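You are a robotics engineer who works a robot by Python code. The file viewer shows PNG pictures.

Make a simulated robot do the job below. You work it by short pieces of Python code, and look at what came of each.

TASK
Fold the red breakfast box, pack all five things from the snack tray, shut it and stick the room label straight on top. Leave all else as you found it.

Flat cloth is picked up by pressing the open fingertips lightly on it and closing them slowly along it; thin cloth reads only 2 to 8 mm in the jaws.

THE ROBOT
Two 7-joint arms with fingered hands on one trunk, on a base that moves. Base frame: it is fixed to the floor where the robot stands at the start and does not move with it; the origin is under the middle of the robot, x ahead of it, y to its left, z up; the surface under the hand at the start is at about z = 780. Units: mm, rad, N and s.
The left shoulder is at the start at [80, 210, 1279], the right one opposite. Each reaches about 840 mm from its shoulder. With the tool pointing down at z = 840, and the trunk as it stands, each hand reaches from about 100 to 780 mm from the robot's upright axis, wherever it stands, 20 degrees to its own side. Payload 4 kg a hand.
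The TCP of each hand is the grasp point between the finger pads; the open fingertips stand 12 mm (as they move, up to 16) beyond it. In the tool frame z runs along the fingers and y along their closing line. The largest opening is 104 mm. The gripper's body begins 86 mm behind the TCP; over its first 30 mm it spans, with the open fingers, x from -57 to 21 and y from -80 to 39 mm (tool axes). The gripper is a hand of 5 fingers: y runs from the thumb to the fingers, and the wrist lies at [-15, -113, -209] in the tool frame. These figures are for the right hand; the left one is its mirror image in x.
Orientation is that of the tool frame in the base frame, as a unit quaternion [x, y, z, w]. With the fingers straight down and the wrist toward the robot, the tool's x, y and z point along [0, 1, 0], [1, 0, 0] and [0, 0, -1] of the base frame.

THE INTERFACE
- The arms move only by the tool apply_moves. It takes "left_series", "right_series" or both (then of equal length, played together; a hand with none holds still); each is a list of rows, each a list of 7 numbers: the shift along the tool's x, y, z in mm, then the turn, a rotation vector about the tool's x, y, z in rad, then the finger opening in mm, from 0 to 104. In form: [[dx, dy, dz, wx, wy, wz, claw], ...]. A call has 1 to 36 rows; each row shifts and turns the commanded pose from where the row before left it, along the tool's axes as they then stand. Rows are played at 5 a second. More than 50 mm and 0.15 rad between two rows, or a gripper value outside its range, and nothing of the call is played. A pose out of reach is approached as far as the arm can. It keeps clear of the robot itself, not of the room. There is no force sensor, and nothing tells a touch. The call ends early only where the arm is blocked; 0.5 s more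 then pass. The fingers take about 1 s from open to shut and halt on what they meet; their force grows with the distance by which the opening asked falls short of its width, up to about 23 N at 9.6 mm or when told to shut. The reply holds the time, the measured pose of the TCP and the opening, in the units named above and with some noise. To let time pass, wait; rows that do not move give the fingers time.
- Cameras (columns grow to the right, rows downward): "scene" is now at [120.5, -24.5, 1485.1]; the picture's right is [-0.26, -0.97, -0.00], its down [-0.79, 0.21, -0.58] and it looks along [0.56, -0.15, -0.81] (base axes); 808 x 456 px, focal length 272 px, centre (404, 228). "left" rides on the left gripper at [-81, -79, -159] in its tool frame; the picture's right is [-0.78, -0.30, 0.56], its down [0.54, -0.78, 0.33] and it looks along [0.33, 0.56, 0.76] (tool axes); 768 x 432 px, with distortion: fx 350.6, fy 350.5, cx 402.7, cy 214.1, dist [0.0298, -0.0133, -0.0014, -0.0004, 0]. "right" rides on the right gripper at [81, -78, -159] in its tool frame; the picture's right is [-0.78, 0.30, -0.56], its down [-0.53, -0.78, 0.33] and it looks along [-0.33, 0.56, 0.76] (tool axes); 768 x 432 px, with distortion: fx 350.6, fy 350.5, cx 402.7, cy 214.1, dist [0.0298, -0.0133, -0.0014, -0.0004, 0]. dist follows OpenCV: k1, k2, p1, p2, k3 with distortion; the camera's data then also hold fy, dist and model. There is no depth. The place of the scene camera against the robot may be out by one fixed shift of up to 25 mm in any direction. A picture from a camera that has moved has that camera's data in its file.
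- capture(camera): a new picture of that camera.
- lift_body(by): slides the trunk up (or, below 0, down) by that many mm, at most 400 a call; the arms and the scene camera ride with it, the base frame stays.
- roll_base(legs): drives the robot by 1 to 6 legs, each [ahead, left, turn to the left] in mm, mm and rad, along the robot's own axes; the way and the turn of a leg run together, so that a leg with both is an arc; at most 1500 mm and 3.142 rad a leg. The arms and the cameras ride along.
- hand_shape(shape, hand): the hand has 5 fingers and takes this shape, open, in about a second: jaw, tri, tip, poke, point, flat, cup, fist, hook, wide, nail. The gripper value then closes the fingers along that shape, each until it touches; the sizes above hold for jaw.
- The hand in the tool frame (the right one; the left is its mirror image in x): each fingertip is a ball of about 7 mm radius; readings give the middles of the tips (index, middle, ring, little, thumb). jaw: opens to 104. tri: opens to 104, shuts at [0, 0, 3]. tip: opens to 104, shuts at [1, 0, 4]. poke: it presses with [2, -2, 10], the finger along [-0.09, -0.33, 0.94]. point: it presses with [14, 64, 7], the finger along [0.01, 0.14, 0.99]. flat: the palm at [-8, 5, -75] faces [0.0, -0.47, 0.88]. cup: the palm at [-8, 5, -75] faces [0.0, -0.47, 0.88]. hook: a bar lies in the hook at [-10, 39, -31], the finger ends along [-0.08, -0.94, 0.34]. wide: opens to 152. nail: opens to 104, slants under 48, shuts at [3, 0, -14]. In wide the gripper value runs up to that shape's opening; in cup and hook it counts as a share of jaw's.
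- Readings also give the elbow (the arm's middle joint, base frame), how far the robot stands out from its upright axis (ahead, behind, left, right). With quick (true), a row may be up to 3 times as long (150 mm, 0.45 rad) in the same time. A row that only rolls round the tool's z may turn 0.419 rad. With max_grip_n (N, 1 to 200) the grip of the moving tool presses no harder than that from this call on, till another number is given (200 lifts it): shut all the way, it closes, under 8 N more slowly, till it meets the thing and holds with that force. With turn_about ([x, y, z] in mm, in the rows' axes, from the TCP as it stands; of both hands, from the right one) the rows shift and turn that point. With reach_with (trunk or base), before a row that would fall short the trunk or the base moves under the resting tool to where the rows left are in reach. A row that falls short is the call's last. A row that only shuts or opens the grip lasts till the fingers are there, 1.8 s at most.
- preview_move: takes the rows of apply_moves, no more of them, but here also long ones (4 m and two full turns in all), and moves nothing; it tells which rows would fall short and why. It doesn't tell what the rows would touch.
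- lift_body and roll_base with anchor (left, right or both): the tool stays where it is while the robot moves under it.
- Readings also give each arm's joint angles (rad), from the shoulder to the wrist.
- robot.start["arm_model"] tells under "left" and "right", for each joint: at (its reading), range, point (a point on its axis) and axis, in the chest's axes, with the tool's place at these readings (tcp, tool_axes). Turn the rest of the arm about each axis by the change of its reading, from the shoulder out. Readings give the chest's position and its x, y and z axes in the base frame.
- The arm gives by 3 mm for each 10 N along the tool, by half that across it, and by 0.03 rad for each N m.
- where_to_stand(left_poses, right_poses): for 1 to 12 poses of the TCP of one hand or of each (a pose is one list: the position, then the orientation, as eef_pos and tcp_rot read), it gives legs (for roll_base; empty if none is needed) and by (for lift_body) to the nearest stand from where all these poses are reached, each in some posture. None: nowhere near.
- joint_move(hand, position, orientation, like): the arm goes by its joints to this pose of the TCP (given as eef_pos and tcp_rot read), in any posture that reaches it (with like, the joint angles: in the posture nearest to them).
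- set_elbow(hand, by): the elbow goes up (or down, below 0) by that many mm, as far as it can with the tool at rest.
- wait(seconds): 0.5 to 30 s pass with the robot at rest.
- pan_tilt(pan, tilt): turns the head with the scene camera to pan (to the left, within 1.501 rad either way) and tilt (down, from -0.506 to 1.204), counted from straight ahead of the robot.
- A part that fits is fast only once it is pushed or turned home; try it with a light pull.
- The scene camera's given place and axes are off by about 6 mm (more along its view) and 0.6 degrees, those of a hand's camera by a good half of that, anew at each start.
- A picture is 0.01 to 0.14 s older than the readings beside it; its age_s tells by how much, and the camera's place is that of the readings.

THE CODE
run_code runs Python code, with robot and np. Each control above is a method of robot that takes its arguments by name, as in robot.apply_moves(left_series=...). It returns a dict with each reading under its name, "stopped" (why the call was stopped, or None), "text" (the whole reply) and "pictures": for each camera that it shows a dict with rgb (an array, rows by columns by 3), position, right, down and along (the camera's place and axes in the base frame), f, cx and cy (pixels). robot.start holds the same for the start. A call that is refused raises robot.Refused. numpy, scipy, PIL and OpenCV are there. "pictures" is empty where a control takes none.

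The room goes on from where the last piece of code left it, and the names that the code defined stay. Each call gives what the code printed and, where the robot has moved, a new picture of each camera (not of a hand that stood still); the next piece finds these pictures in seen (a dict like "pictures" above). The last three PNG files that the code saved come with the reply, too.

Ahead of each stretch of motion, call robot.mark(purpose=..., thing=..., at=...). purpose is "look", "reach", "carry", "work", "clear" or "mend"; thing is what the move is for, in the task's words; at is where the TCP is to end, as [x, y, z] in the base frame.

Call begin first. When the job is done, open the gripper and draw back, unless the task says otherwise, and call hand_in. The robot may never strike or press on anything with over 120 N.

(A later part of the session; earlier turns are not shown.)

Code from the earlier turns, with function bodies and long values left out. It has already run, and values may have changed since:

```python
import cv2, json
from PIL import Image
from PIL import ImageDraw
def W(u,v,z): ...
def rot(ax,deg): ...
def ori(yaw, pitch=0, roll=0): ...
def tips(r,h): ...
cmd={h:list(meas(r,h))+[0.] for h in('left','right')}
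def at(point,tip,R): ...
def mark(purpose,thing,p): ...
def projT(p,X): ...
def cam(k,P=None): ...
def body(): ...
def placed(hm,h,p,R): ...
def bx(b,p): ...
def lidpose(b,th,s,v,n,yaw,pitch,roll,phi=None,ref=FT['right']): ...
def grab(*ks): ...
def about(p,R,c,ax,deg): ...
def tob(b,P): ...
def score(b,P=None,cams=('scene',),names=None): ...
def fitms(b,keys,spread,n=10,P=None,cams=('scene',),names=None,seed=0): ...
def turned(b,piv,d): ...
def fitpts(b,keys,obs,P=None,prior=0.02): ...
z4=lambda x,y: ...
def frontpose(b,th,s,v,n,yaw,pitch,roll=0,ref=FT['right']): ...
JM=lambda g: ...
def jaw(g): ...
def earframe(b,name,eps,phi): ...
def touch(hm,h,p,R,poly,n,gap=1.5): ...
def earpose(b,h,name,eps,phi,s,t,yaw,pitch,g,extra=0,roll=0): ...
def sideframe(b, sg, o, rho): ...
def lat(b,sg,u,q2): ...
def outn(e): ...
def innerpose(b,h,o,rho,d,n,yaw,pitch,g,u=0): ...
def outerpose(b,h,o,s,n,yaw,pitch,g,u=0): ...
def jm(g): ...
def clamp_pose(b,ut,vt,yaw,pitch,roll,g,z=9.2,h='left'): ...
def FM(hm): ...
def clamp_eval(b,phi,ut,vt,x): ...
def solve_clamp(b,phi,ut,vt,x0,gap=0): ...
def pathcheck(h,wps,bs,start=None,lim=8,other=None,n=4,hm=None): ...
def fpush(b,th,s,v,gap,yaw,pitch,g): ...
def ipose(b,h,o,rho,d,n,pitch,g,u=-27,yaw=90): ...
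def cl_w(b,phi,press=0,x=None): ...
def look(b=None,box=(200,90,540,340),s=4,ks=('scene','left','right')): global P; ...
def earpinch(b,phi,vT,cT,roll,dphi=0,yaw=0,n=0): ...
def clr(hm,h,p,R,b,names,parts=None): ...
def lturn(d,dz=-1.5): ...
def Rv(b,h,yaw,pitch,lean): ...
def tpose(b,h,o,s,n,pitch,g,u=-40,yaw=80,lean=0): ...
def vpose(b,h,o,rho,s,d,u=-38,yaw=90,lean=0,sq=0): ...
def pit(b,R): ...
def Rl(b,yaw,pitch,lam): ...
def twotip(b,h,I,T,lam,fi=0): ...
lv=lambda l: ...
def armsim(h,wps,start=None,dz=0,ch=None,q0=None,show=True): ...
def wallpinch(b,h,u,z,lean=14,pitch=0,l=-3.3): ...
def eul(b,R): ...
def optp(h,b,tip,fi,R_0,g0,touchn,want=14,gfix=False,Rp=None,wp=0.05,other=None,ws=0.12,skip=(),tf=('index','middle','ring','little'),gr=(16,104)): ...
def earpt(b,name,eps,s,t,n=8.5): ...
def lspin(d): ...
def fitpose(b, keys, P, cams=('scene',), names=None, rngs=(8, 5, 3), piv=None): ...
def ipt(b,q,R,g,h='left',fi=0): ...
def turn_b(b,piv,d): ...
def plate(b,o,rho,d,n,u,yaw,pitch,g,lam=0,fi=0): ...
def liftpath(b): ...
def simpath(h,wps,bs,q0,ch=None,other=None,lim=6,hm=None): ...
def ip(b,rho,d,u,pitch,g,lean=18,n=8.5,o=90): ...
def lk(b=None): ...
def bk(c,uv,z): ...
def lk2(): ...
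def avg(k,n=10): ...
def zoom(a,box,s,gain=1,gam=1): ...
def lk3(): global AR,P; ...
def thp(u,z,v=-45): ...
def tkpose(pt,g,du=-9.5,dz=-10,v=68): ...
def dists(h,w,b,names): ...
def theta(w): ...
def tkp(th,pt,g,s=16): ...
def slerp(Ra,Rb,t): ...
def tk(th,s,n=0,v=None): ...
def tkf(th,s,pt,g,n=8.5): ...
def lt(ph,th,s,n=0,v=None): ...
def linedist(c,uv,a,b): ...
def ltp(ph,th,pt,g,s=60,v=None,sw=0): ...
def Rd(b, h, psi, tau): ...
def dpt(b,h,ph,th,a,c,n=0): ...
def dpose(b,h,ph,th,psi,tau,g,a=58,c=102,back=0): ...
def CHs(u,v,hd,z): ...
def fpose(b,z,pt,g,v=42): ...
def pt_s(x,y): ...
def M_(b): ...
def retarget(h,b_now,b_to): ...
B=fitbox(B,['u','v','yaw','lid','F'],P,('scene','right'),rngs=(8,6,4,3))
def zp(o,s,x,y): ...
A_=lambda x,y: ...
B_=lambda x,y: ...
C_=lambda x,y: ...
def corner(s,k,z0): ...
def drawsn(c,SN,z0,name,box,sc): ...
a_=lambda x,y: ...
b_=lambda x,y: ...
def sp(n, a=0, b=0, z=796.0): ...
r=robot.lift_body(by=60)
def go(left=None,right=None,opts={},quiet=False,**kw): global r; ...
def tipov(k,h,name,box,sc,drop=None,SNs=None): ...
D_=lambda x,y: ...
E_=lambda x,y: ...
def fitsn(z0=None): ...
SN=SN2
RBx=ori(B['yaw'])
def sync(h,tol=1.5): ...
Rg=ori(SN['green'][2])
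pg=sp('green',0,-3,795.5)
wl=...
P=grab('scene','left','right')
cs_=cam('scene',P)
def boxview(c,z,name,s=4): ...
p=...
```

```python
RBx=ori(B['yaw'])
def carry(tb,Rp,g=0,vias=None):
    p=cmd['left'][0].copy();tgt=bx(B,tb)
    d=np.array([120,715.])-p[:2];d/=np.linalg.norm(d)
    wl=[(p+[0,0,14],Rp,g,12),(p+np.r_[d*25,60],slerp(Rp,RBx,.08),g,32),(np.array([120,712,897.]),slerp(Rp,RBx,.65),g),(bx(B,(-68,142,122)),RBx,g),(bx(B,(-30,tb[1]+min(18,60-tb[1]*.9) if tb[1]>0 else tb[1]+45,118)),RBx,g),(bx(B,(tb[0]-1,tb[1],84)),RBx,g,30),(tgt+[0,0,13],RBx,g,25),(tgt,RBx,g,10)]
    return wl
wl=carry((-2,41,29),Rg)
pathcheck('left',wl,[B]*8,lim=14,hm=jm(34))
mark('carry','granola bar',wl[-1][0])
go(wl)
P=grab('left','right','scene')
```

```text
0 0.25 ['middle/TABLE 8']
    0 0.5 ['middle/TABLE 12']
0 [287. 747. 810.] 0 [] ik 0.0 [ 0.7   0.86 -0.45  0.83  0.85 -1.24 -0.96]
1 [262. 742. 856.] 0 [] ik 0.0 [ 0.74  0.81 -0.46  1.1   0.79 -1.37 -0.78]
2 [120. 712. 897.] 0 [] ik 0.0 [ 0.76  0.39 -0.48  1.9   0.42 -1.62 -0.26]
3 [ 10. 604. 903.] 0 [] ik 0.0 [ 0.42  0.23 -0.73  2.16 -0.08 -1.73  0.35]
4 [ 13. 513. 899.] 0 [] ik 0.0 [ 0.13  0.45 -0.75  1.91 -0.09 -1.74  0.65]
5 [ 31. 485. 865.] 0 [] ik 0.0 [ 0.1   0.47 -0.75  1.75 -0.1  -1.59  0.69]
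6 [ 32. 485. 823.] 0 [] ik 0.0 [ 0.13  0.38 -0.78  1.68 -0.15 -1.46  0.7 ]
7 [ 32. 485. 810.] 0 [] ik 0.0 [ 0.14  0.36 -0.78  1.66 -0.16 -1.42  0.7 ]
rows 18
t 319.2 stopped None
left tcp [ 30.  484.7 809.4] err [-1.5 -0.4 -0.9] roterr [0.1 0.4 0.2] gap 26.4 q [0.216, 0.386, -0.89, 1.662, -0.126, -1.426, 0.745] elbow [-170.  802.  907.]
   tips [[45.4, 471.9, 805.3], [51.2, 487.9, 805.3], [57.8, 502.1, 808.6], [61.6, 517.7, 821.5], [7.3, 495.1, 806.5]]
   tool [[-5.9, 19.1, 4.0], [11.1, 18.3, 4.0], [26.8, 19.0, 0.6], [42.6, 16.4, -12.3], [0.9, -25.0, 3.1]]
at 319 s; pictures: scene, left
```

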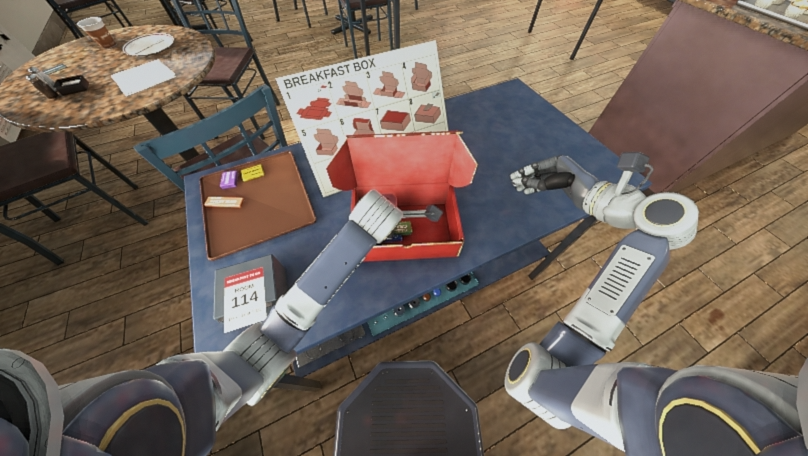

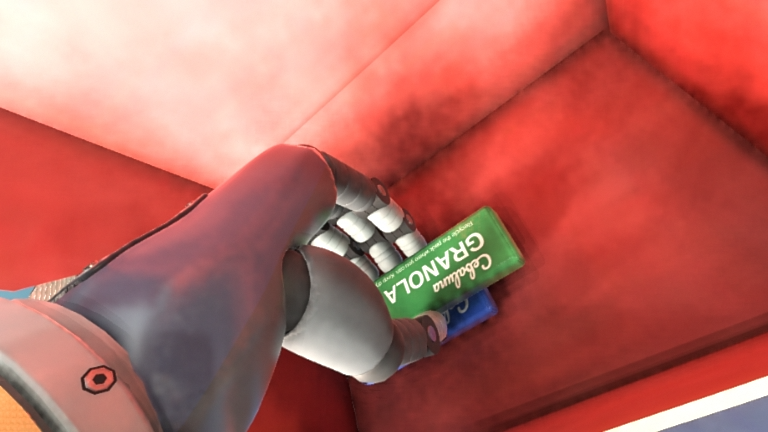

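```python
def nextpick(n,a,b,g,z,gopen,thing,prev):
    p=cmd['left'][0].copy();tb=tob(B,p)
    mark('clear',prev,bx(B,(-32,tb[1],114)))
    go([(p,RBx,gopen)],quiet=True)
    Rn=ori(SN[n][2]);pn=sp(n,a,b,z)
    d=np.array([120,715.])-pn[:2];d/=np.linalg.norm(d)
    mark('reach',thing,pn)
    wl=[(p+[0,0,20],RBx,gopen,20),(bx(B,(tb[0]-3,tb[1],88)),RBx,gopen,35),(bx(B,(-32,tb[1]+(18 if tb[1]>0 else 45),115)),RBx,g),(bx(B,(-70,142,120)),RBx,g),(np.array([120,715,893.]),slerp(RBx,Rn,.35),g),(pn+np.r_[d*28,52],slerp(RBx,Rn,.92),g),(pn+[0,0,18],Rn,g,25),(pn,Rn,g,12)]
    return wl,Rn,pn
wl,Ro,po=nextpick('orange',0,-3,42,794.3,44,'fruit bar','granola bar')
go(wl)
P=grab('left','right');tipov('left','left','l.png',(300,150,600,432),4)
```

```text
rows 19
t 324.7 stopped None
left tcp [316.  854.4 796.7] err [0.2 0.1 2.4] roterr [0.  0.  0.1] gap 43.4 q [0.833, 0.845, -0.417, 0.808, 0.689, -1.072, -0.665] elbow [-77. 899. 973.]
   tips [[339.1, 835.6, 792.7], [347.2, 851.0, 792.3], [355.2, 864.1, 796.5], [362.5, 877.3, 808.3], [289.6, 868.8, 793.7]]
   tool [[-6.0, 29.2, 4.0], [11.4, 29.3, 4.4], [26.7, 30.4, 0.2], [41.8, 30.8, -11.6], [0.7, -30.0, 3.0]]
at 325 s; pictures: scene, left, l.png
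```

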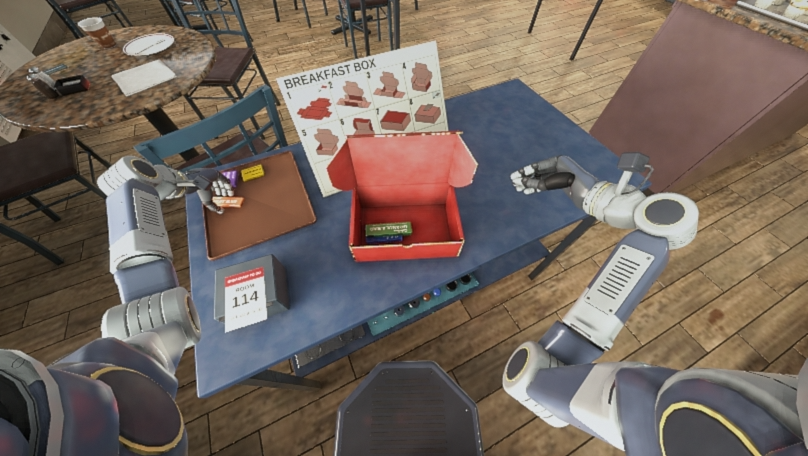

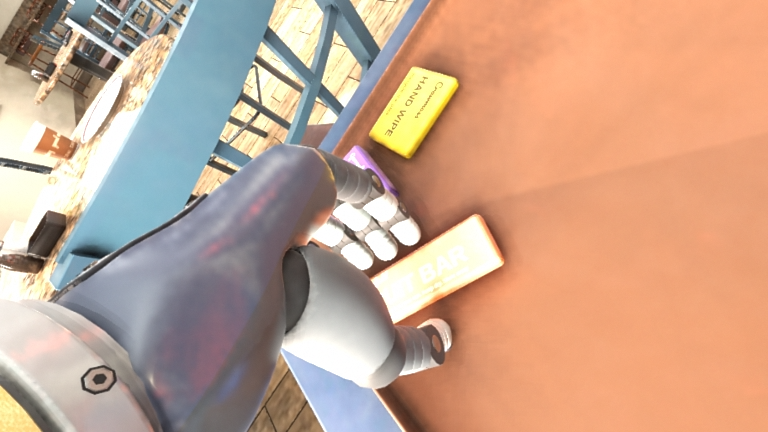

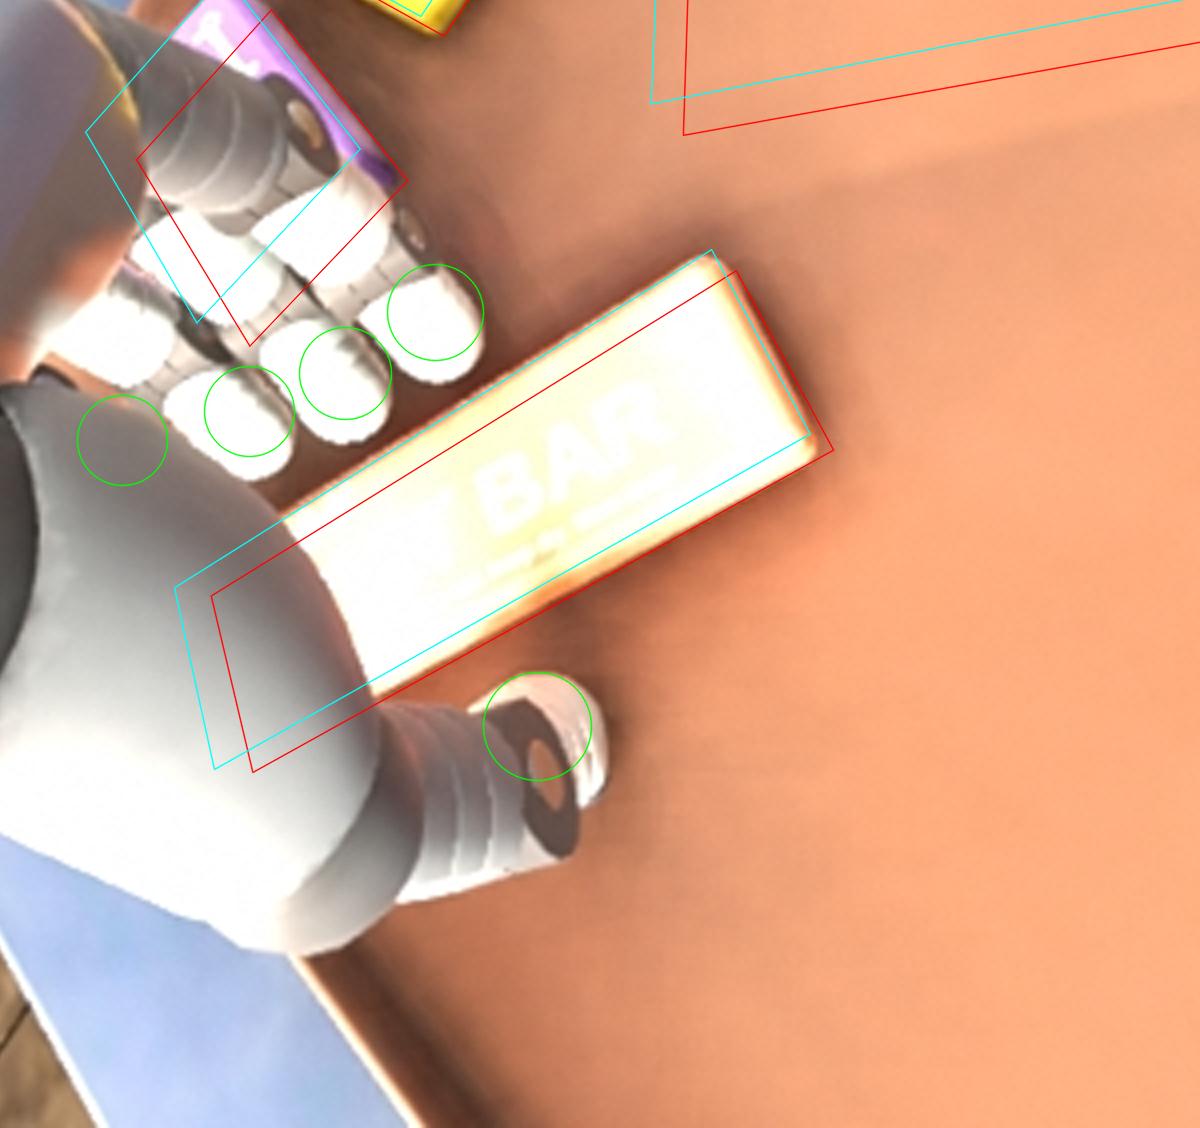

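```python
go([(po+[0,0,1.2],Ro,0)],opts=dict(max_grip_n=10))
P=grab('scene','left','right');boxview(cam('scene',P),24,'s.png')
```

```text
rows 1
t 325.3 stopped None
left tcp [316.  854.2 797. ] err [ 0.2 -0.   1.5] roterr [-0.2  0.2  0.1] gap 31.9 q [0.833, 0.845, -0.417, 0.812, 0.689, -1.075, -0.663] elbow [-77. 899. 973.]
   tips [[333.5, 838.2, 793.1], [339.7, 854.3, 792.4], [347.5, 869.1, 796.0], [359.5, 879.8, 808.2], [293.3, 866.3, 793.6]]
   tool [[-6.1, 22.9, 3.9], [11.0, 21.0, 4.5], [27.8, 21.1, 0.9], [42.7, 26.8, -11.4], [0.3, -25.7, 3.4]]
at 325 s; pictures: scene, left, s.png
```

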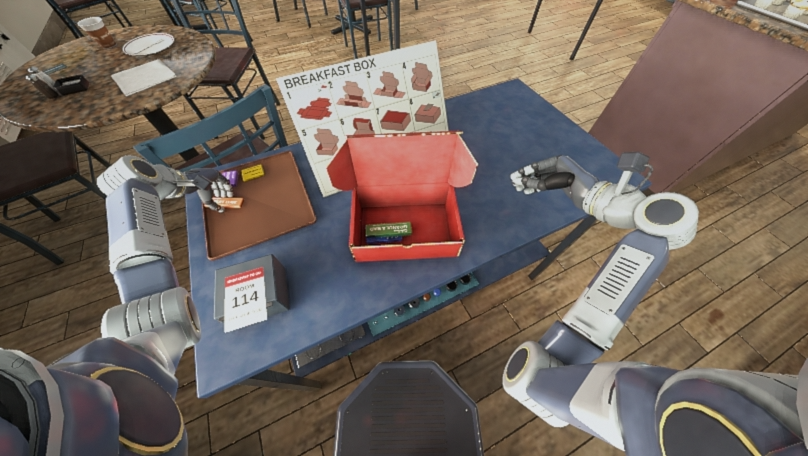

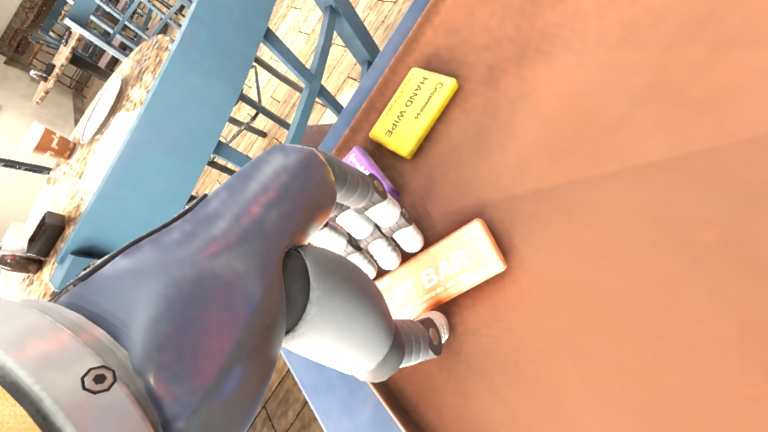

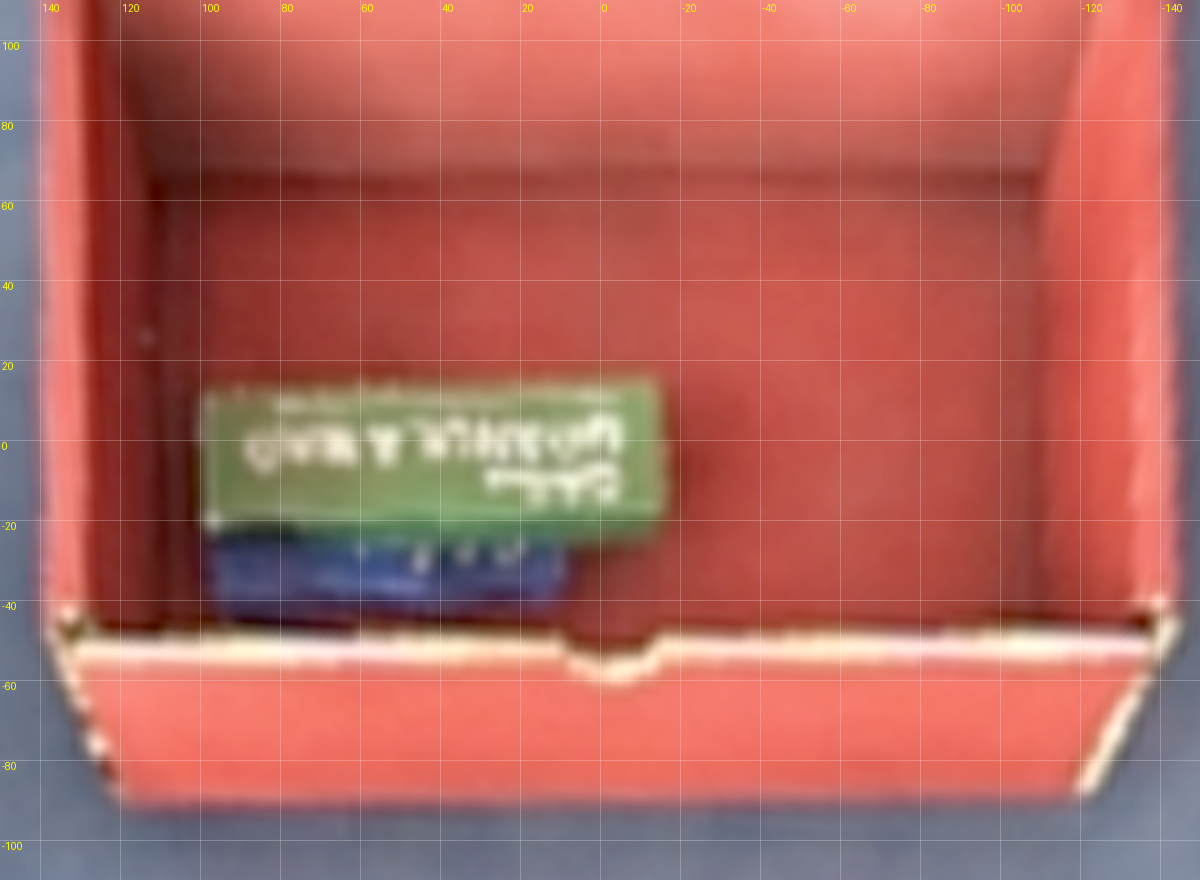

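```python
wl=[(cmd['left'][0].copy(),Ro,0,10,1.2)]+carry((-2.5,42,42.5),Ro)
mark('carry','fruit bar',wl[-1][0])
go(wl)
```

```text
rows 20
t 329.8 stopped None
left tcp [ 32.2 484.4 824.1] err [ 0.7 -1.8  0.3] roterr [ 0.2 -0.  -0.3] gap 22.6 q [0.223, 0.422, -0.906, 1.689, -0.101, -1.471, 0.745] elbow [-159.  802.  910.]
   tips [[46.0, 471.4, 820.6], [51.5, 487.9, 819.8], [54.5, 504.0, 823.7], [62.1, 518.6, 835.9], [11.2, 492.3, 821.1]]
   tool [[-6.5, 17.8, 3.5], [10.8, 16.4, 4.3], [26.8, 12.9, 0.5], [43.2, 14.1, -11.7], [-0.9, -22.4, 3.0]]
at 330 s; pictures: scene, left
```

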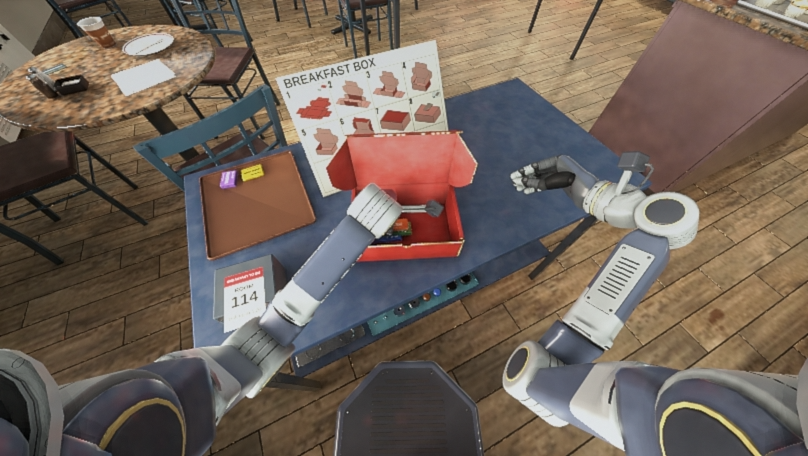

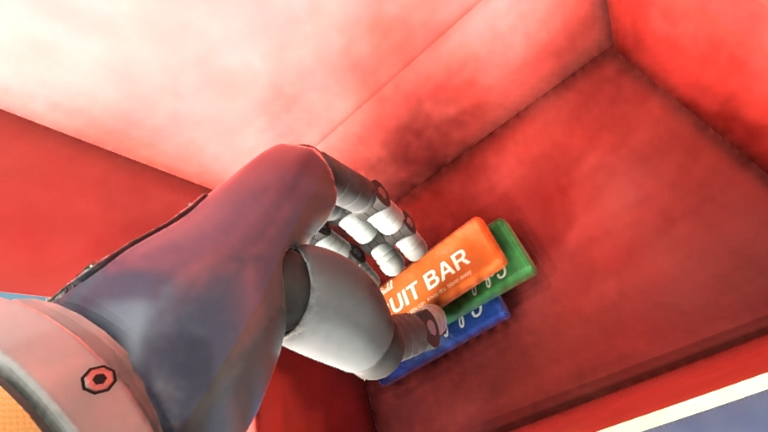

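```python
wl,Ry,py=nextpick('yellow',-1.8,-3,50,795.3,40,'hand wipe','fruit bar')
go(wl[:-1])
P=grab('left','right');tipov('left','left','l.png',(300,130,600,412),4,791)
```

```text
rows 18
t 335.2 stopped None
left tcp [396.2 767.2 810.7] err [ 0.2  1.2 -2.6] roterr [-0.2  0.5  0.2] gap 48.4 q [0.494, 1.08, -0.45, 0.445, 0.297, -0.852, 0.173] elbow [ -17.  832. 1032.]
   tips [[428.7, 761.1, 806.6], [429.3, 777.7, 806.7], [428.2, 794.8, 809.7], [430.8, 809.3, 822.5], [363.1, 767.0, 808.0]]
   tool [[-5.9, 32.5, 3.9], [10.7, 33.0, 3.7], [27.8, 31.8, 0.6], [42.3, 34.3, -12.3], [-0.3, -33.1, 3.0]]
at 335 s; pictures: scene, left, l.png
```

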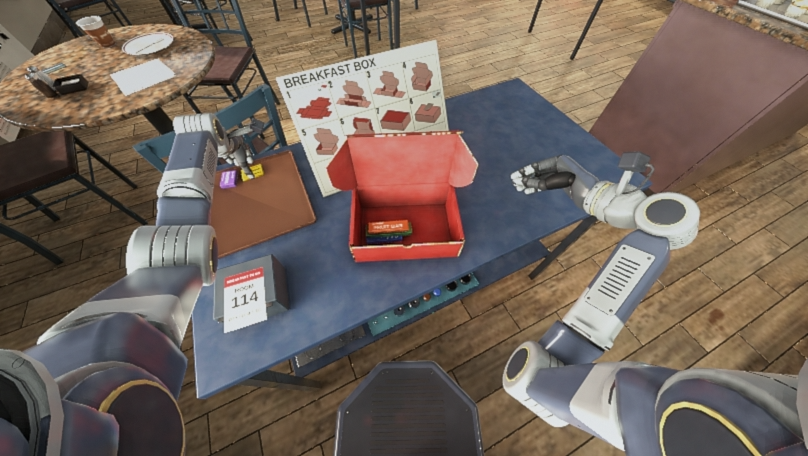

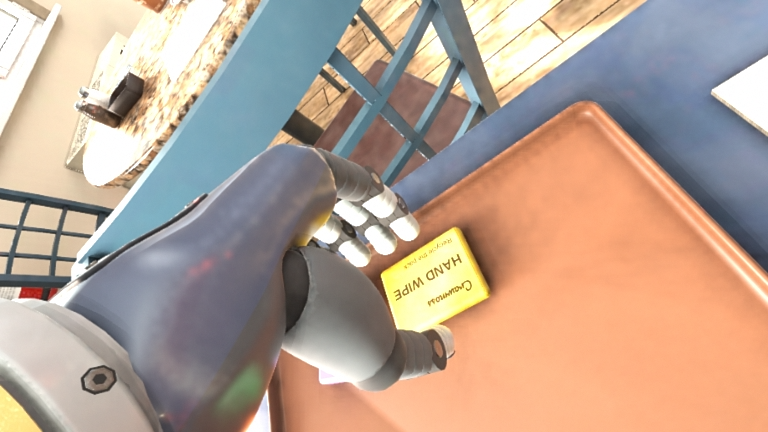

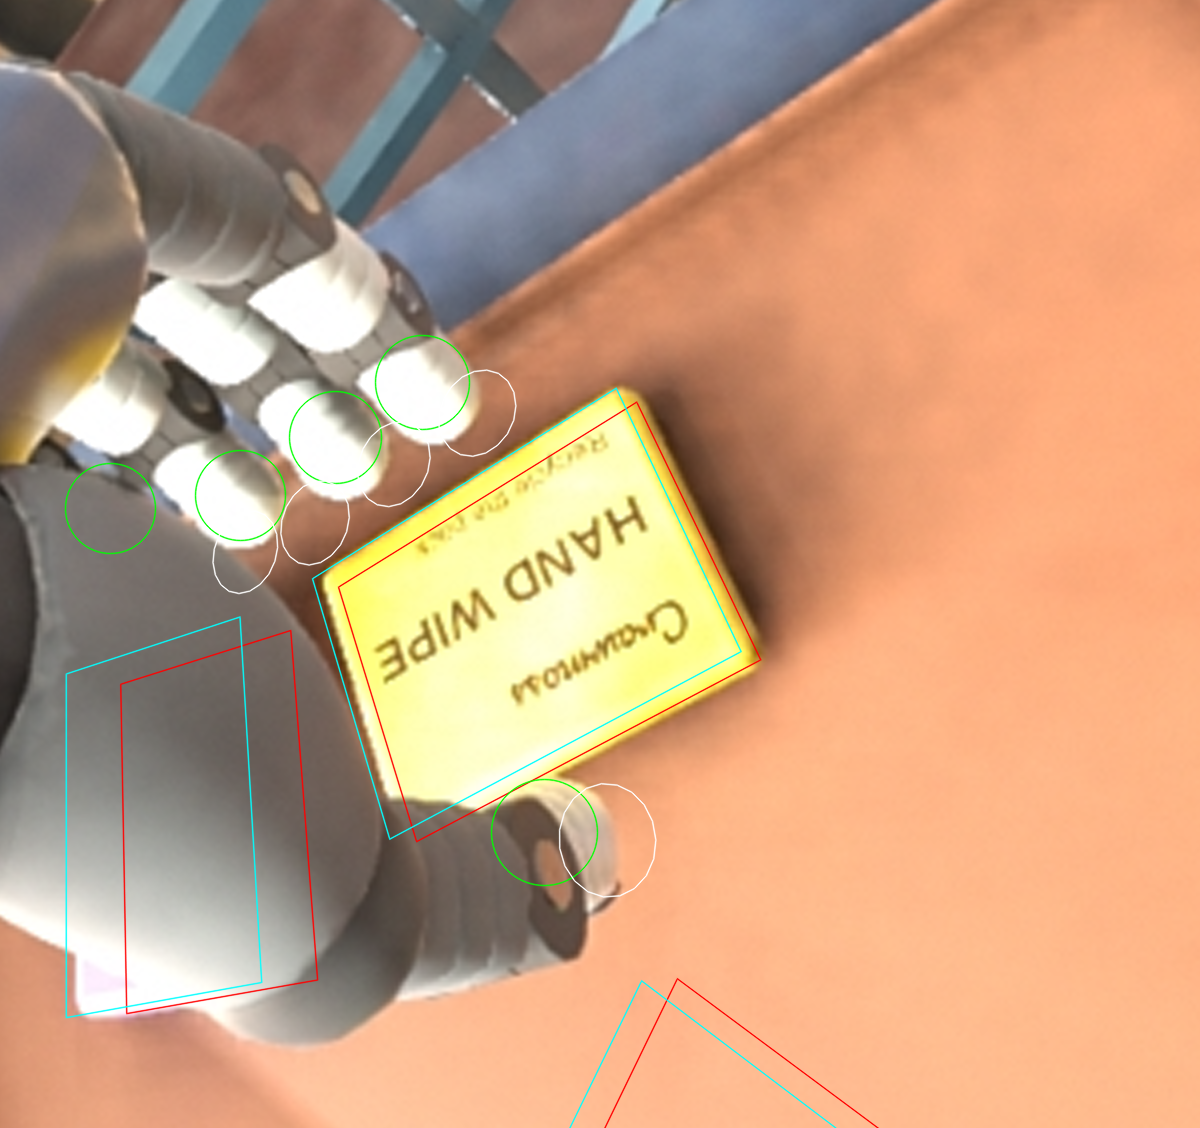

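```python
p=py+[-0.3,0,0.7]
go([(p,Ry,50,9)])
go([(p,Ry,0,10,2)],opts=dict(max_grip_n=10))
P=grab('left','right');tipov('left','left','l.png',(300,130,600,412),4)
```

```text
rows 2
t 335.9 stopped None
left tcp [395.6 766.4 796.1] err [-0.1  0.5  0.1] roterr [-0.2  0.1  0.2] gap 48.3 q [0.482, 1.077, -0.447, 0.391, 0.297, -0.792, 0.168] elbow [ -17.  829. 1030.]
   tips [[428.1, 760.4, 792.1], [428.7, 776.9, 792.3], [427.6, 794.1, 795.3], [430.2, 808.6, 808.2], [362.5, 766.3, 793.2]]
   tool [[-5.9, 32.5, 3.9], [10.7, 33.0, 3.7], [27.8, 31.8, 0.6], [42.3, 34.3, -12.3], [-0.3, -33.1, 3.0]]
rows 2
t 337.0 stopped None
left tcp [395.9 766.1 796.1] err [0.1 0.2 0.1] roterr [-0.2 -0.   0.2] gap 39.1 q [0.48, 1.077, -0.449, 0.389, 0.295, -0.792, 0.169] elbow [ -17.  829. 1028.]
   tips [[423.1, 759.6, 791.5], [422.8, 777.1, 791.7], [420.5, 793.2, 795.8], [420.0, 808.9, 808.4], [369.3, 765.3, 792.8]]
   tool [[-6.3, 27.3, 4.6], [11.2, 26.9, 4.4], [27.2, 24.5, 0.2], [42.9, 23.9, -12.4], [-0.9, -26.6, 3.3]]
at 337 s; pictures: scene, left, l.png
```

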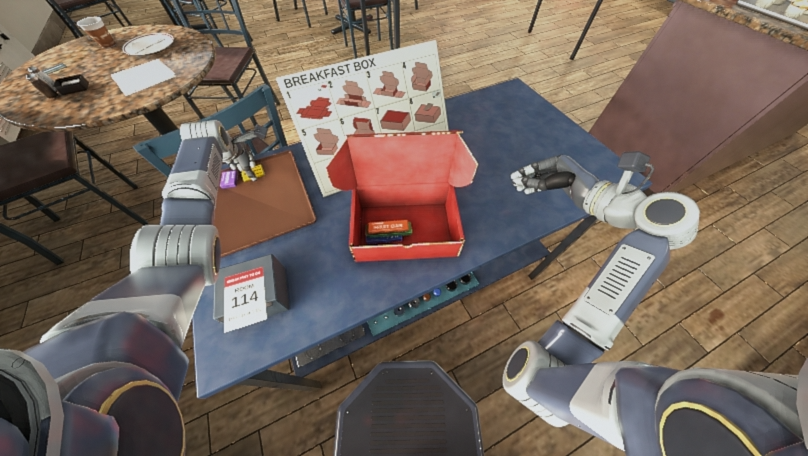

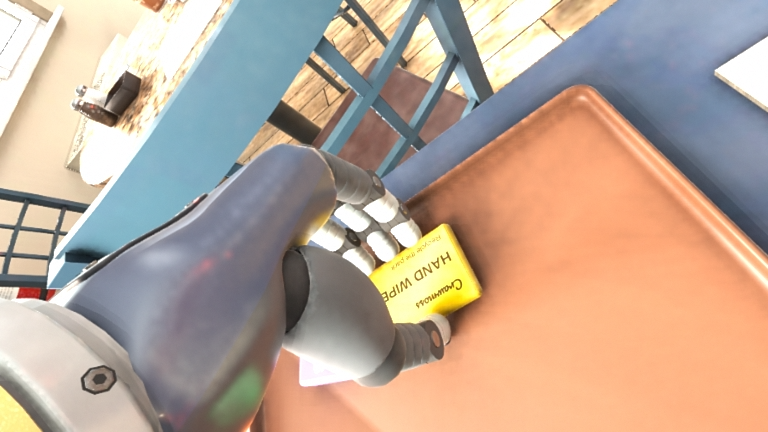

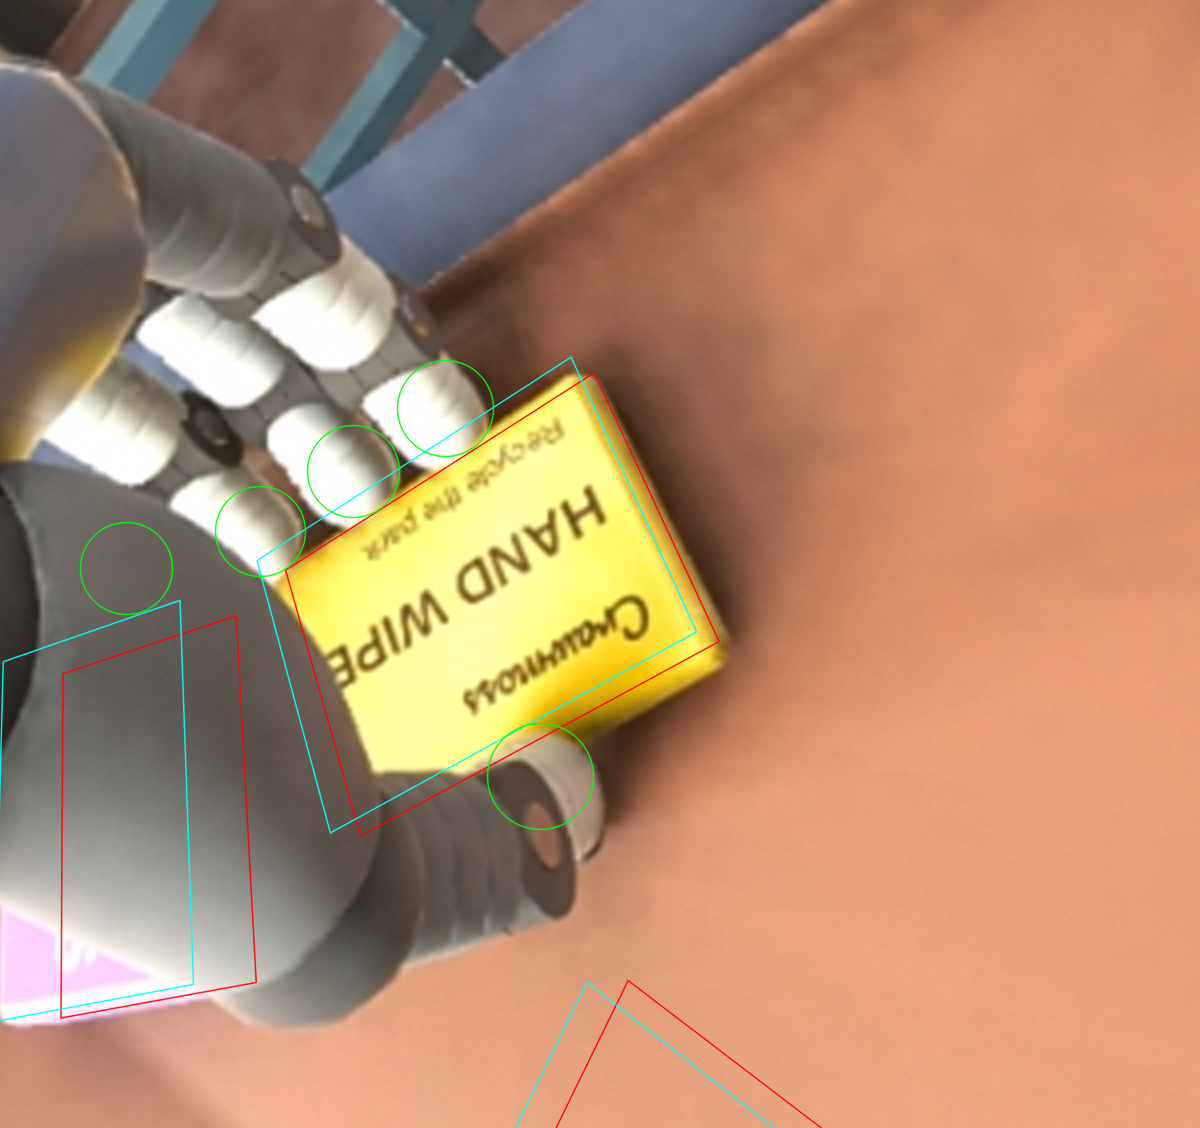

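```python
wl=carry((-4,-70,15.8),Ry)
wl.insert(2,(np.array([270,742,880.]),slerp(Ry,RBx,.3),0))
pathcheck('left',wl,[B]*9,lim=14,hm=jm(42),other=placed(jm(0),'right',*cmd['right'][:2]))
mark('carry','hand wipe',wl[-1][0])
go(wl[:2])
if r['left_finger_gap']>30: go(wl[2:])
```

```text
0 0.25 ['middle/TABLE 8']
    0 0.5 ['middle/TABLE 12']
0 [396. 766. 810.] 0 [] ik 0.0 [ 0.48  1.08 -0.45  0.43  0.29 -0.83  0.18]
1 [371. 761. 856.] 0 [] ik 0.0 [ 0.55  1.   -0.46  0.76  0.28 -1.05  0.19]
2 [270. 742. 880.] 0 [] ik 0.0 [ 0.67  0.72 -0.51  1.36  0.24 -1.35  0.18]
3 [120. 712. 897.] 0 [] ik 0.0 [ 0.74  0.36 -0.58  1.96  0.16 -1.61  0.11]
4 [ 10. 604. 903.] 0 [] ik 0.0 [ 0.47  0.24 -0.8   2.16 -0.07 -1.73  0.37]
5 [-20. 435. 899.] 0 [] ik 0.0 [-0.11  0.61 -0.78  1.72 -0.09 -1.77  0.89]
6 [-14. 384. 865.] 0 [] ik 0.0 [-0.22  0.68 -0.77  1.48 -0.08 -1.62  0.98]
7 [-13. 384. 810.] 0 [] ik 0.0 [-0.21  0.6  -0.8   1.39 -0.13 -1.47  1.02]
    8 0.25 ['middle/base 14']
    8 0.5 ['middle/base 10', 'middle/TABLE 13']
    8 0.75 ['middle/base 7', 'middle/TABLE 9']
8 [-13. 384. 797.] 0 ['middle/base 4', 'middle/TABLE 6'] ik 0.0 [-0.2   0.58 -0.81  1.36 -0.14 -1.43  1.04]
rows 3
t 338.2 stopped None
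left tcp [371.6 760.6 852.5] err [ 0.4 -0.8 -3.5] roterr [ 0.   0.4 -0. ] gap 39.1 q [0.569, 0.993, -0.492, 0.768, 0.293, -1.058, 0.195] elbow [ -30.  850. 1008.]
   tips [[398.6, 753.2, 847.7], [398.9, 770.7, 847.9], [397.2, 786.8, 852.1], [397.3, 802.5, 864.7], [344.4, 761.6, 849.8]]
   tool [[-6.3, 27.3, 4.6], [11.2, 26.9, 4.4], [27.2, 24.5, 0.2], [42.9, 23.9, -12.4], [-0.1, -27.2, 2.9]]
rows 21
t 343.5 stopped None
left tcp [-13.1 381.1 796.6] err [ 0.2 -2.4 -0.5] roterr [0.1 0.1 0.1] gap 0.3 q [-0.164, 0.602, -0.883, 1.365, -0.105, -1.44, 1.07] elbow [-131.  735.  935.]
   tips [[-10.3, 375.5, 792.7], [-6.3, 390.1, 793.4], [1.0, 406.0, 795.0], [8.2, 418.4, 808.6], [-15.7, 383.1, 794.6]]
   tool [[-4.1, 4.8, 3.9], [10.9, 2.8, 3.2], [28.4, 3.4, 1.6], [42.6, 5.2, -12.0], [0.8, -3.2, 2.0]]
at 343 s; pictures: scene, left
```

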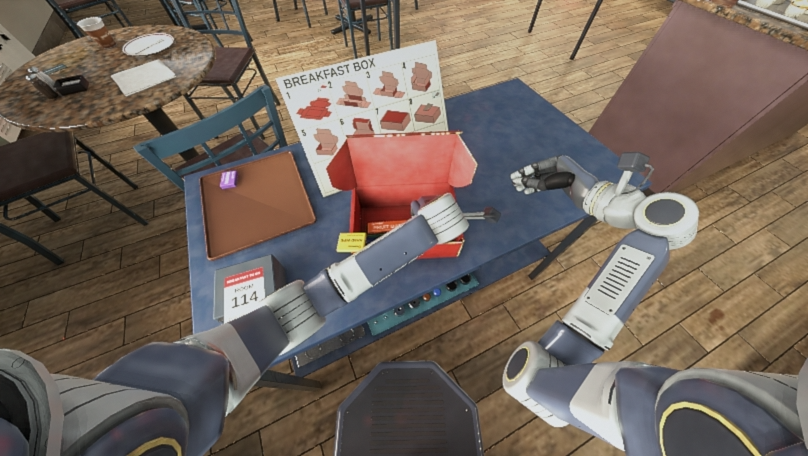

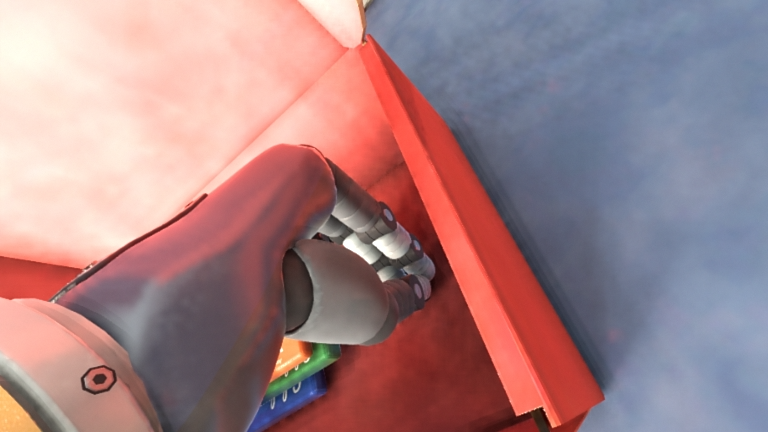

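```python
P=grab('scene','left','right');AS=avg('scene',8)
Image.fromarray(zoom(AS,(315,200,415,280),12)).save('a.png')
Image.fromarray(cv2.resize(P['right']['rgb'],None,fx=2,fy=2,interpolation=cv2.INTER_CUBIC)).save('r.png')
```

```text
at 343 s; pictures: a.png, r.png
```

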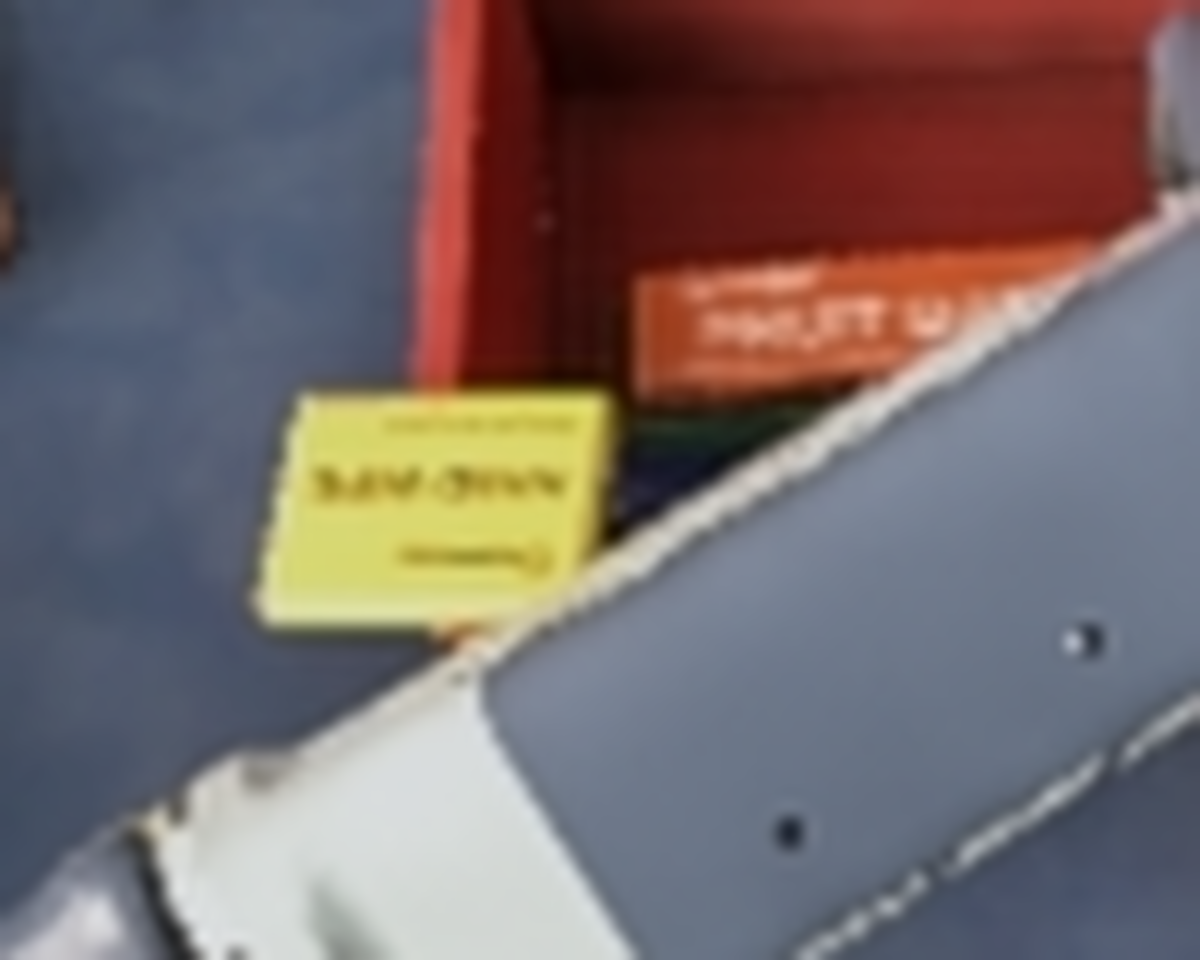

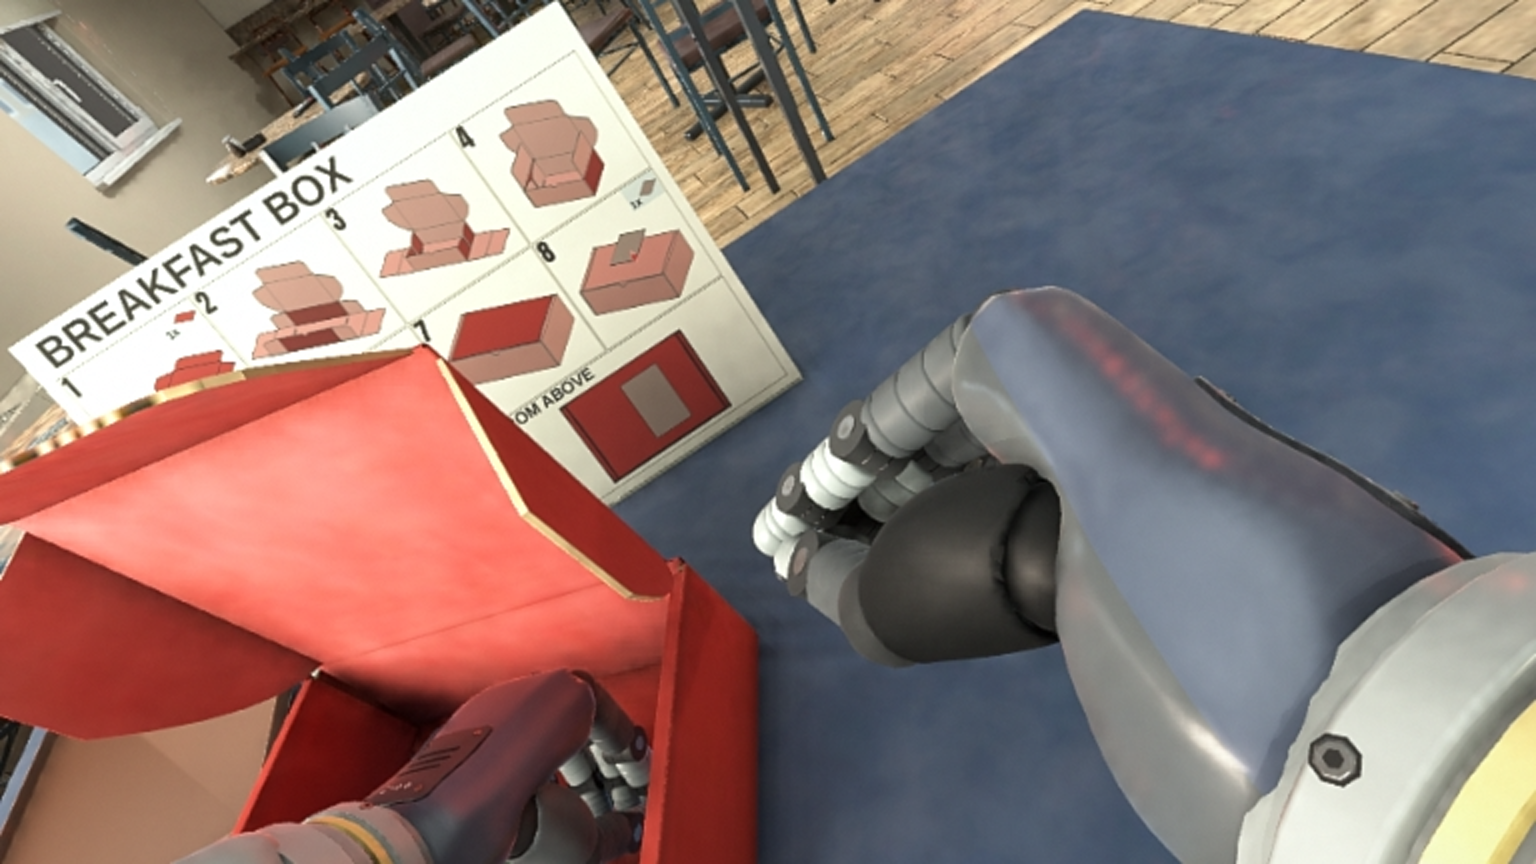

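```python
cs_=cam('scene',P)
for uv in ((300,392),(607,392),(252,605),(575,610)): print(tob(B,bk(cs_,zp((315,200),12,*uv),872.5)).round(1))
for uv in ((412,380),(458,380),(432,20),(485,20)): print('wall',tob(B,bk(cs_,zp((315,200),12,*uv),864.5)).round(1))
Ry2=ori(B['yaw']-5)
p=cmd['left'][0].copy()
wl=[(p+[0,0,25],RBx,12,22),(bx(B,(-7,-68,92)),RBx,40),(bx(B,(-32,-20,124)),RBx,53),(bx(B,(-62,80,130)),RBx,53),(bx(B,(-66,136,122)),Ry2,53,25)]
pathcheck('left',wl,[B]*5,lim=16)
```

```text
[-50.  145.3  91.2]
[-52.9  88.8  91.2]
[-93.8 150.4  91.2]
[-97.7  93.2  91.2]
wall [-43.5 126.5  83.2]
wall [-43.9 117.9  83.2]
wall [ 41.5 127.4  83.2]
wall [ 40.9 116.8  83.2]
    0 0.25 ['middle/base 10', 'middle/TABLE 12']
0 [-13. 384. 822.] 12 [] ik 0.0 [-0.17  0.64 -0.87  1.41 -0.08 -1.51  1.05]
1 [-15. 387. 873.] 40 [] ik 0.0 [-0.18  0.71 -0.83  1.5  -0.03 -1.65  1.01]
2 [-20. 440. 905.] 53 [] ik 0.0 [-0.06  0.64 -0.84  1.75 -0.04 -1.79  0.91]
3 [ -9. 544. 911.] 53 [] ik 0.0 [ 0.25  0.4  -0.84  2.07 -0.09 -1.81  0.62]
4 [  9. 597. 903.] 53 [] ik 0.0 [ 0.47  0.24 -0.76  2.16 -0.01 -1.71  0.29]
at 343 s; pictures: none, as the robot has not moved
```

```python
Ry2=ori(B['yaw']-5,1.2)
mark('mend','hand wipe that slipped onto the box corner',bx(B,(-72,140,92)))
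wl=[(p+[0,0,25],RBx,12,22),(bx(B,(-7,-68,92)),RBx,40),(bx(B,(-32,-20,124)),RBx,53),(bx(B,(-66,85,130)),RBx,53),(bx(B,(-72,139,117)),Ry2,53,25)]
go(wl)
P=grab('left','right','scene')
def ysn(u,v,yaw): return {'y':np.r_[bx(B,(u,v,0))[:2],B['yaw']+yaw,43,59,9]}
def tipov(k,h,name,box,sc,drop=None,SNs=None,z0=784):
    c=cam(k,P);drawsn(c,SNs or SN,z0,name,(0,0,768,456),sc);im=np.array(Image.open(name))
    t=tips(r,h)
    for q in t:
        uv=(projT(c,q)[0]+.5)*sc-.5;d=np.linalg.norm(W(*q)-c['position']);cv2.circle(im,tuple(uv.round().astype(int).tolist()),int(7*c['f']/d*sc),(0,255,0),1,cv2.LINE_AA)
        if drop:
            a=np.linspace(0,6.283,20);uv=(projT(c,np.c_[q[0]+7*np.cos(a),q[1]+7*np.sin(a),np.full(20,drop)])+.5)*sc-.5
            cv2.polylines(im,[np.round(uv*8).astype(np.int32)],True,(255,255,255),1,cv2.LINE_AA,3)
    Image.fromarray(im[int(box[1]*sc):int(box[3]*sc),int(box[0]*sc):int(box[2]*sc)]).save(name)
tipov('left','left','l.png',(320,110,640,412),4,866,ysn(-73.5,119.5,-5),864)
```

```text
rows 9
t 346.4 stopped None
left tcp [  3.8 601.9 894.7] err [-1.2 -0.6 -3.6] roterr [-0.1  0.5  0.3] gap 51.7 q [0.569, 0.187, -0.857, 2.185, -0.033, -1.665, 0.274] elbow [-229.  831.  891.]
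   tips [[30.0, 581.5, 891.4], [39.4, 595.8, 891.2], [47.2, 610.7, 895.6], [55.2, 623.2, 906.9], [-26.8, 618.5, 891.1]]
   tool [[-6.0, 32.6, 3.8], [11.0, 34.3, 3.9], [27.8, 34.4, -0.5], [42.5, 35.9, -11.9], [0.5, -34.9, 3.1]]
at 346 s; pictures: scene, left, l.png
```

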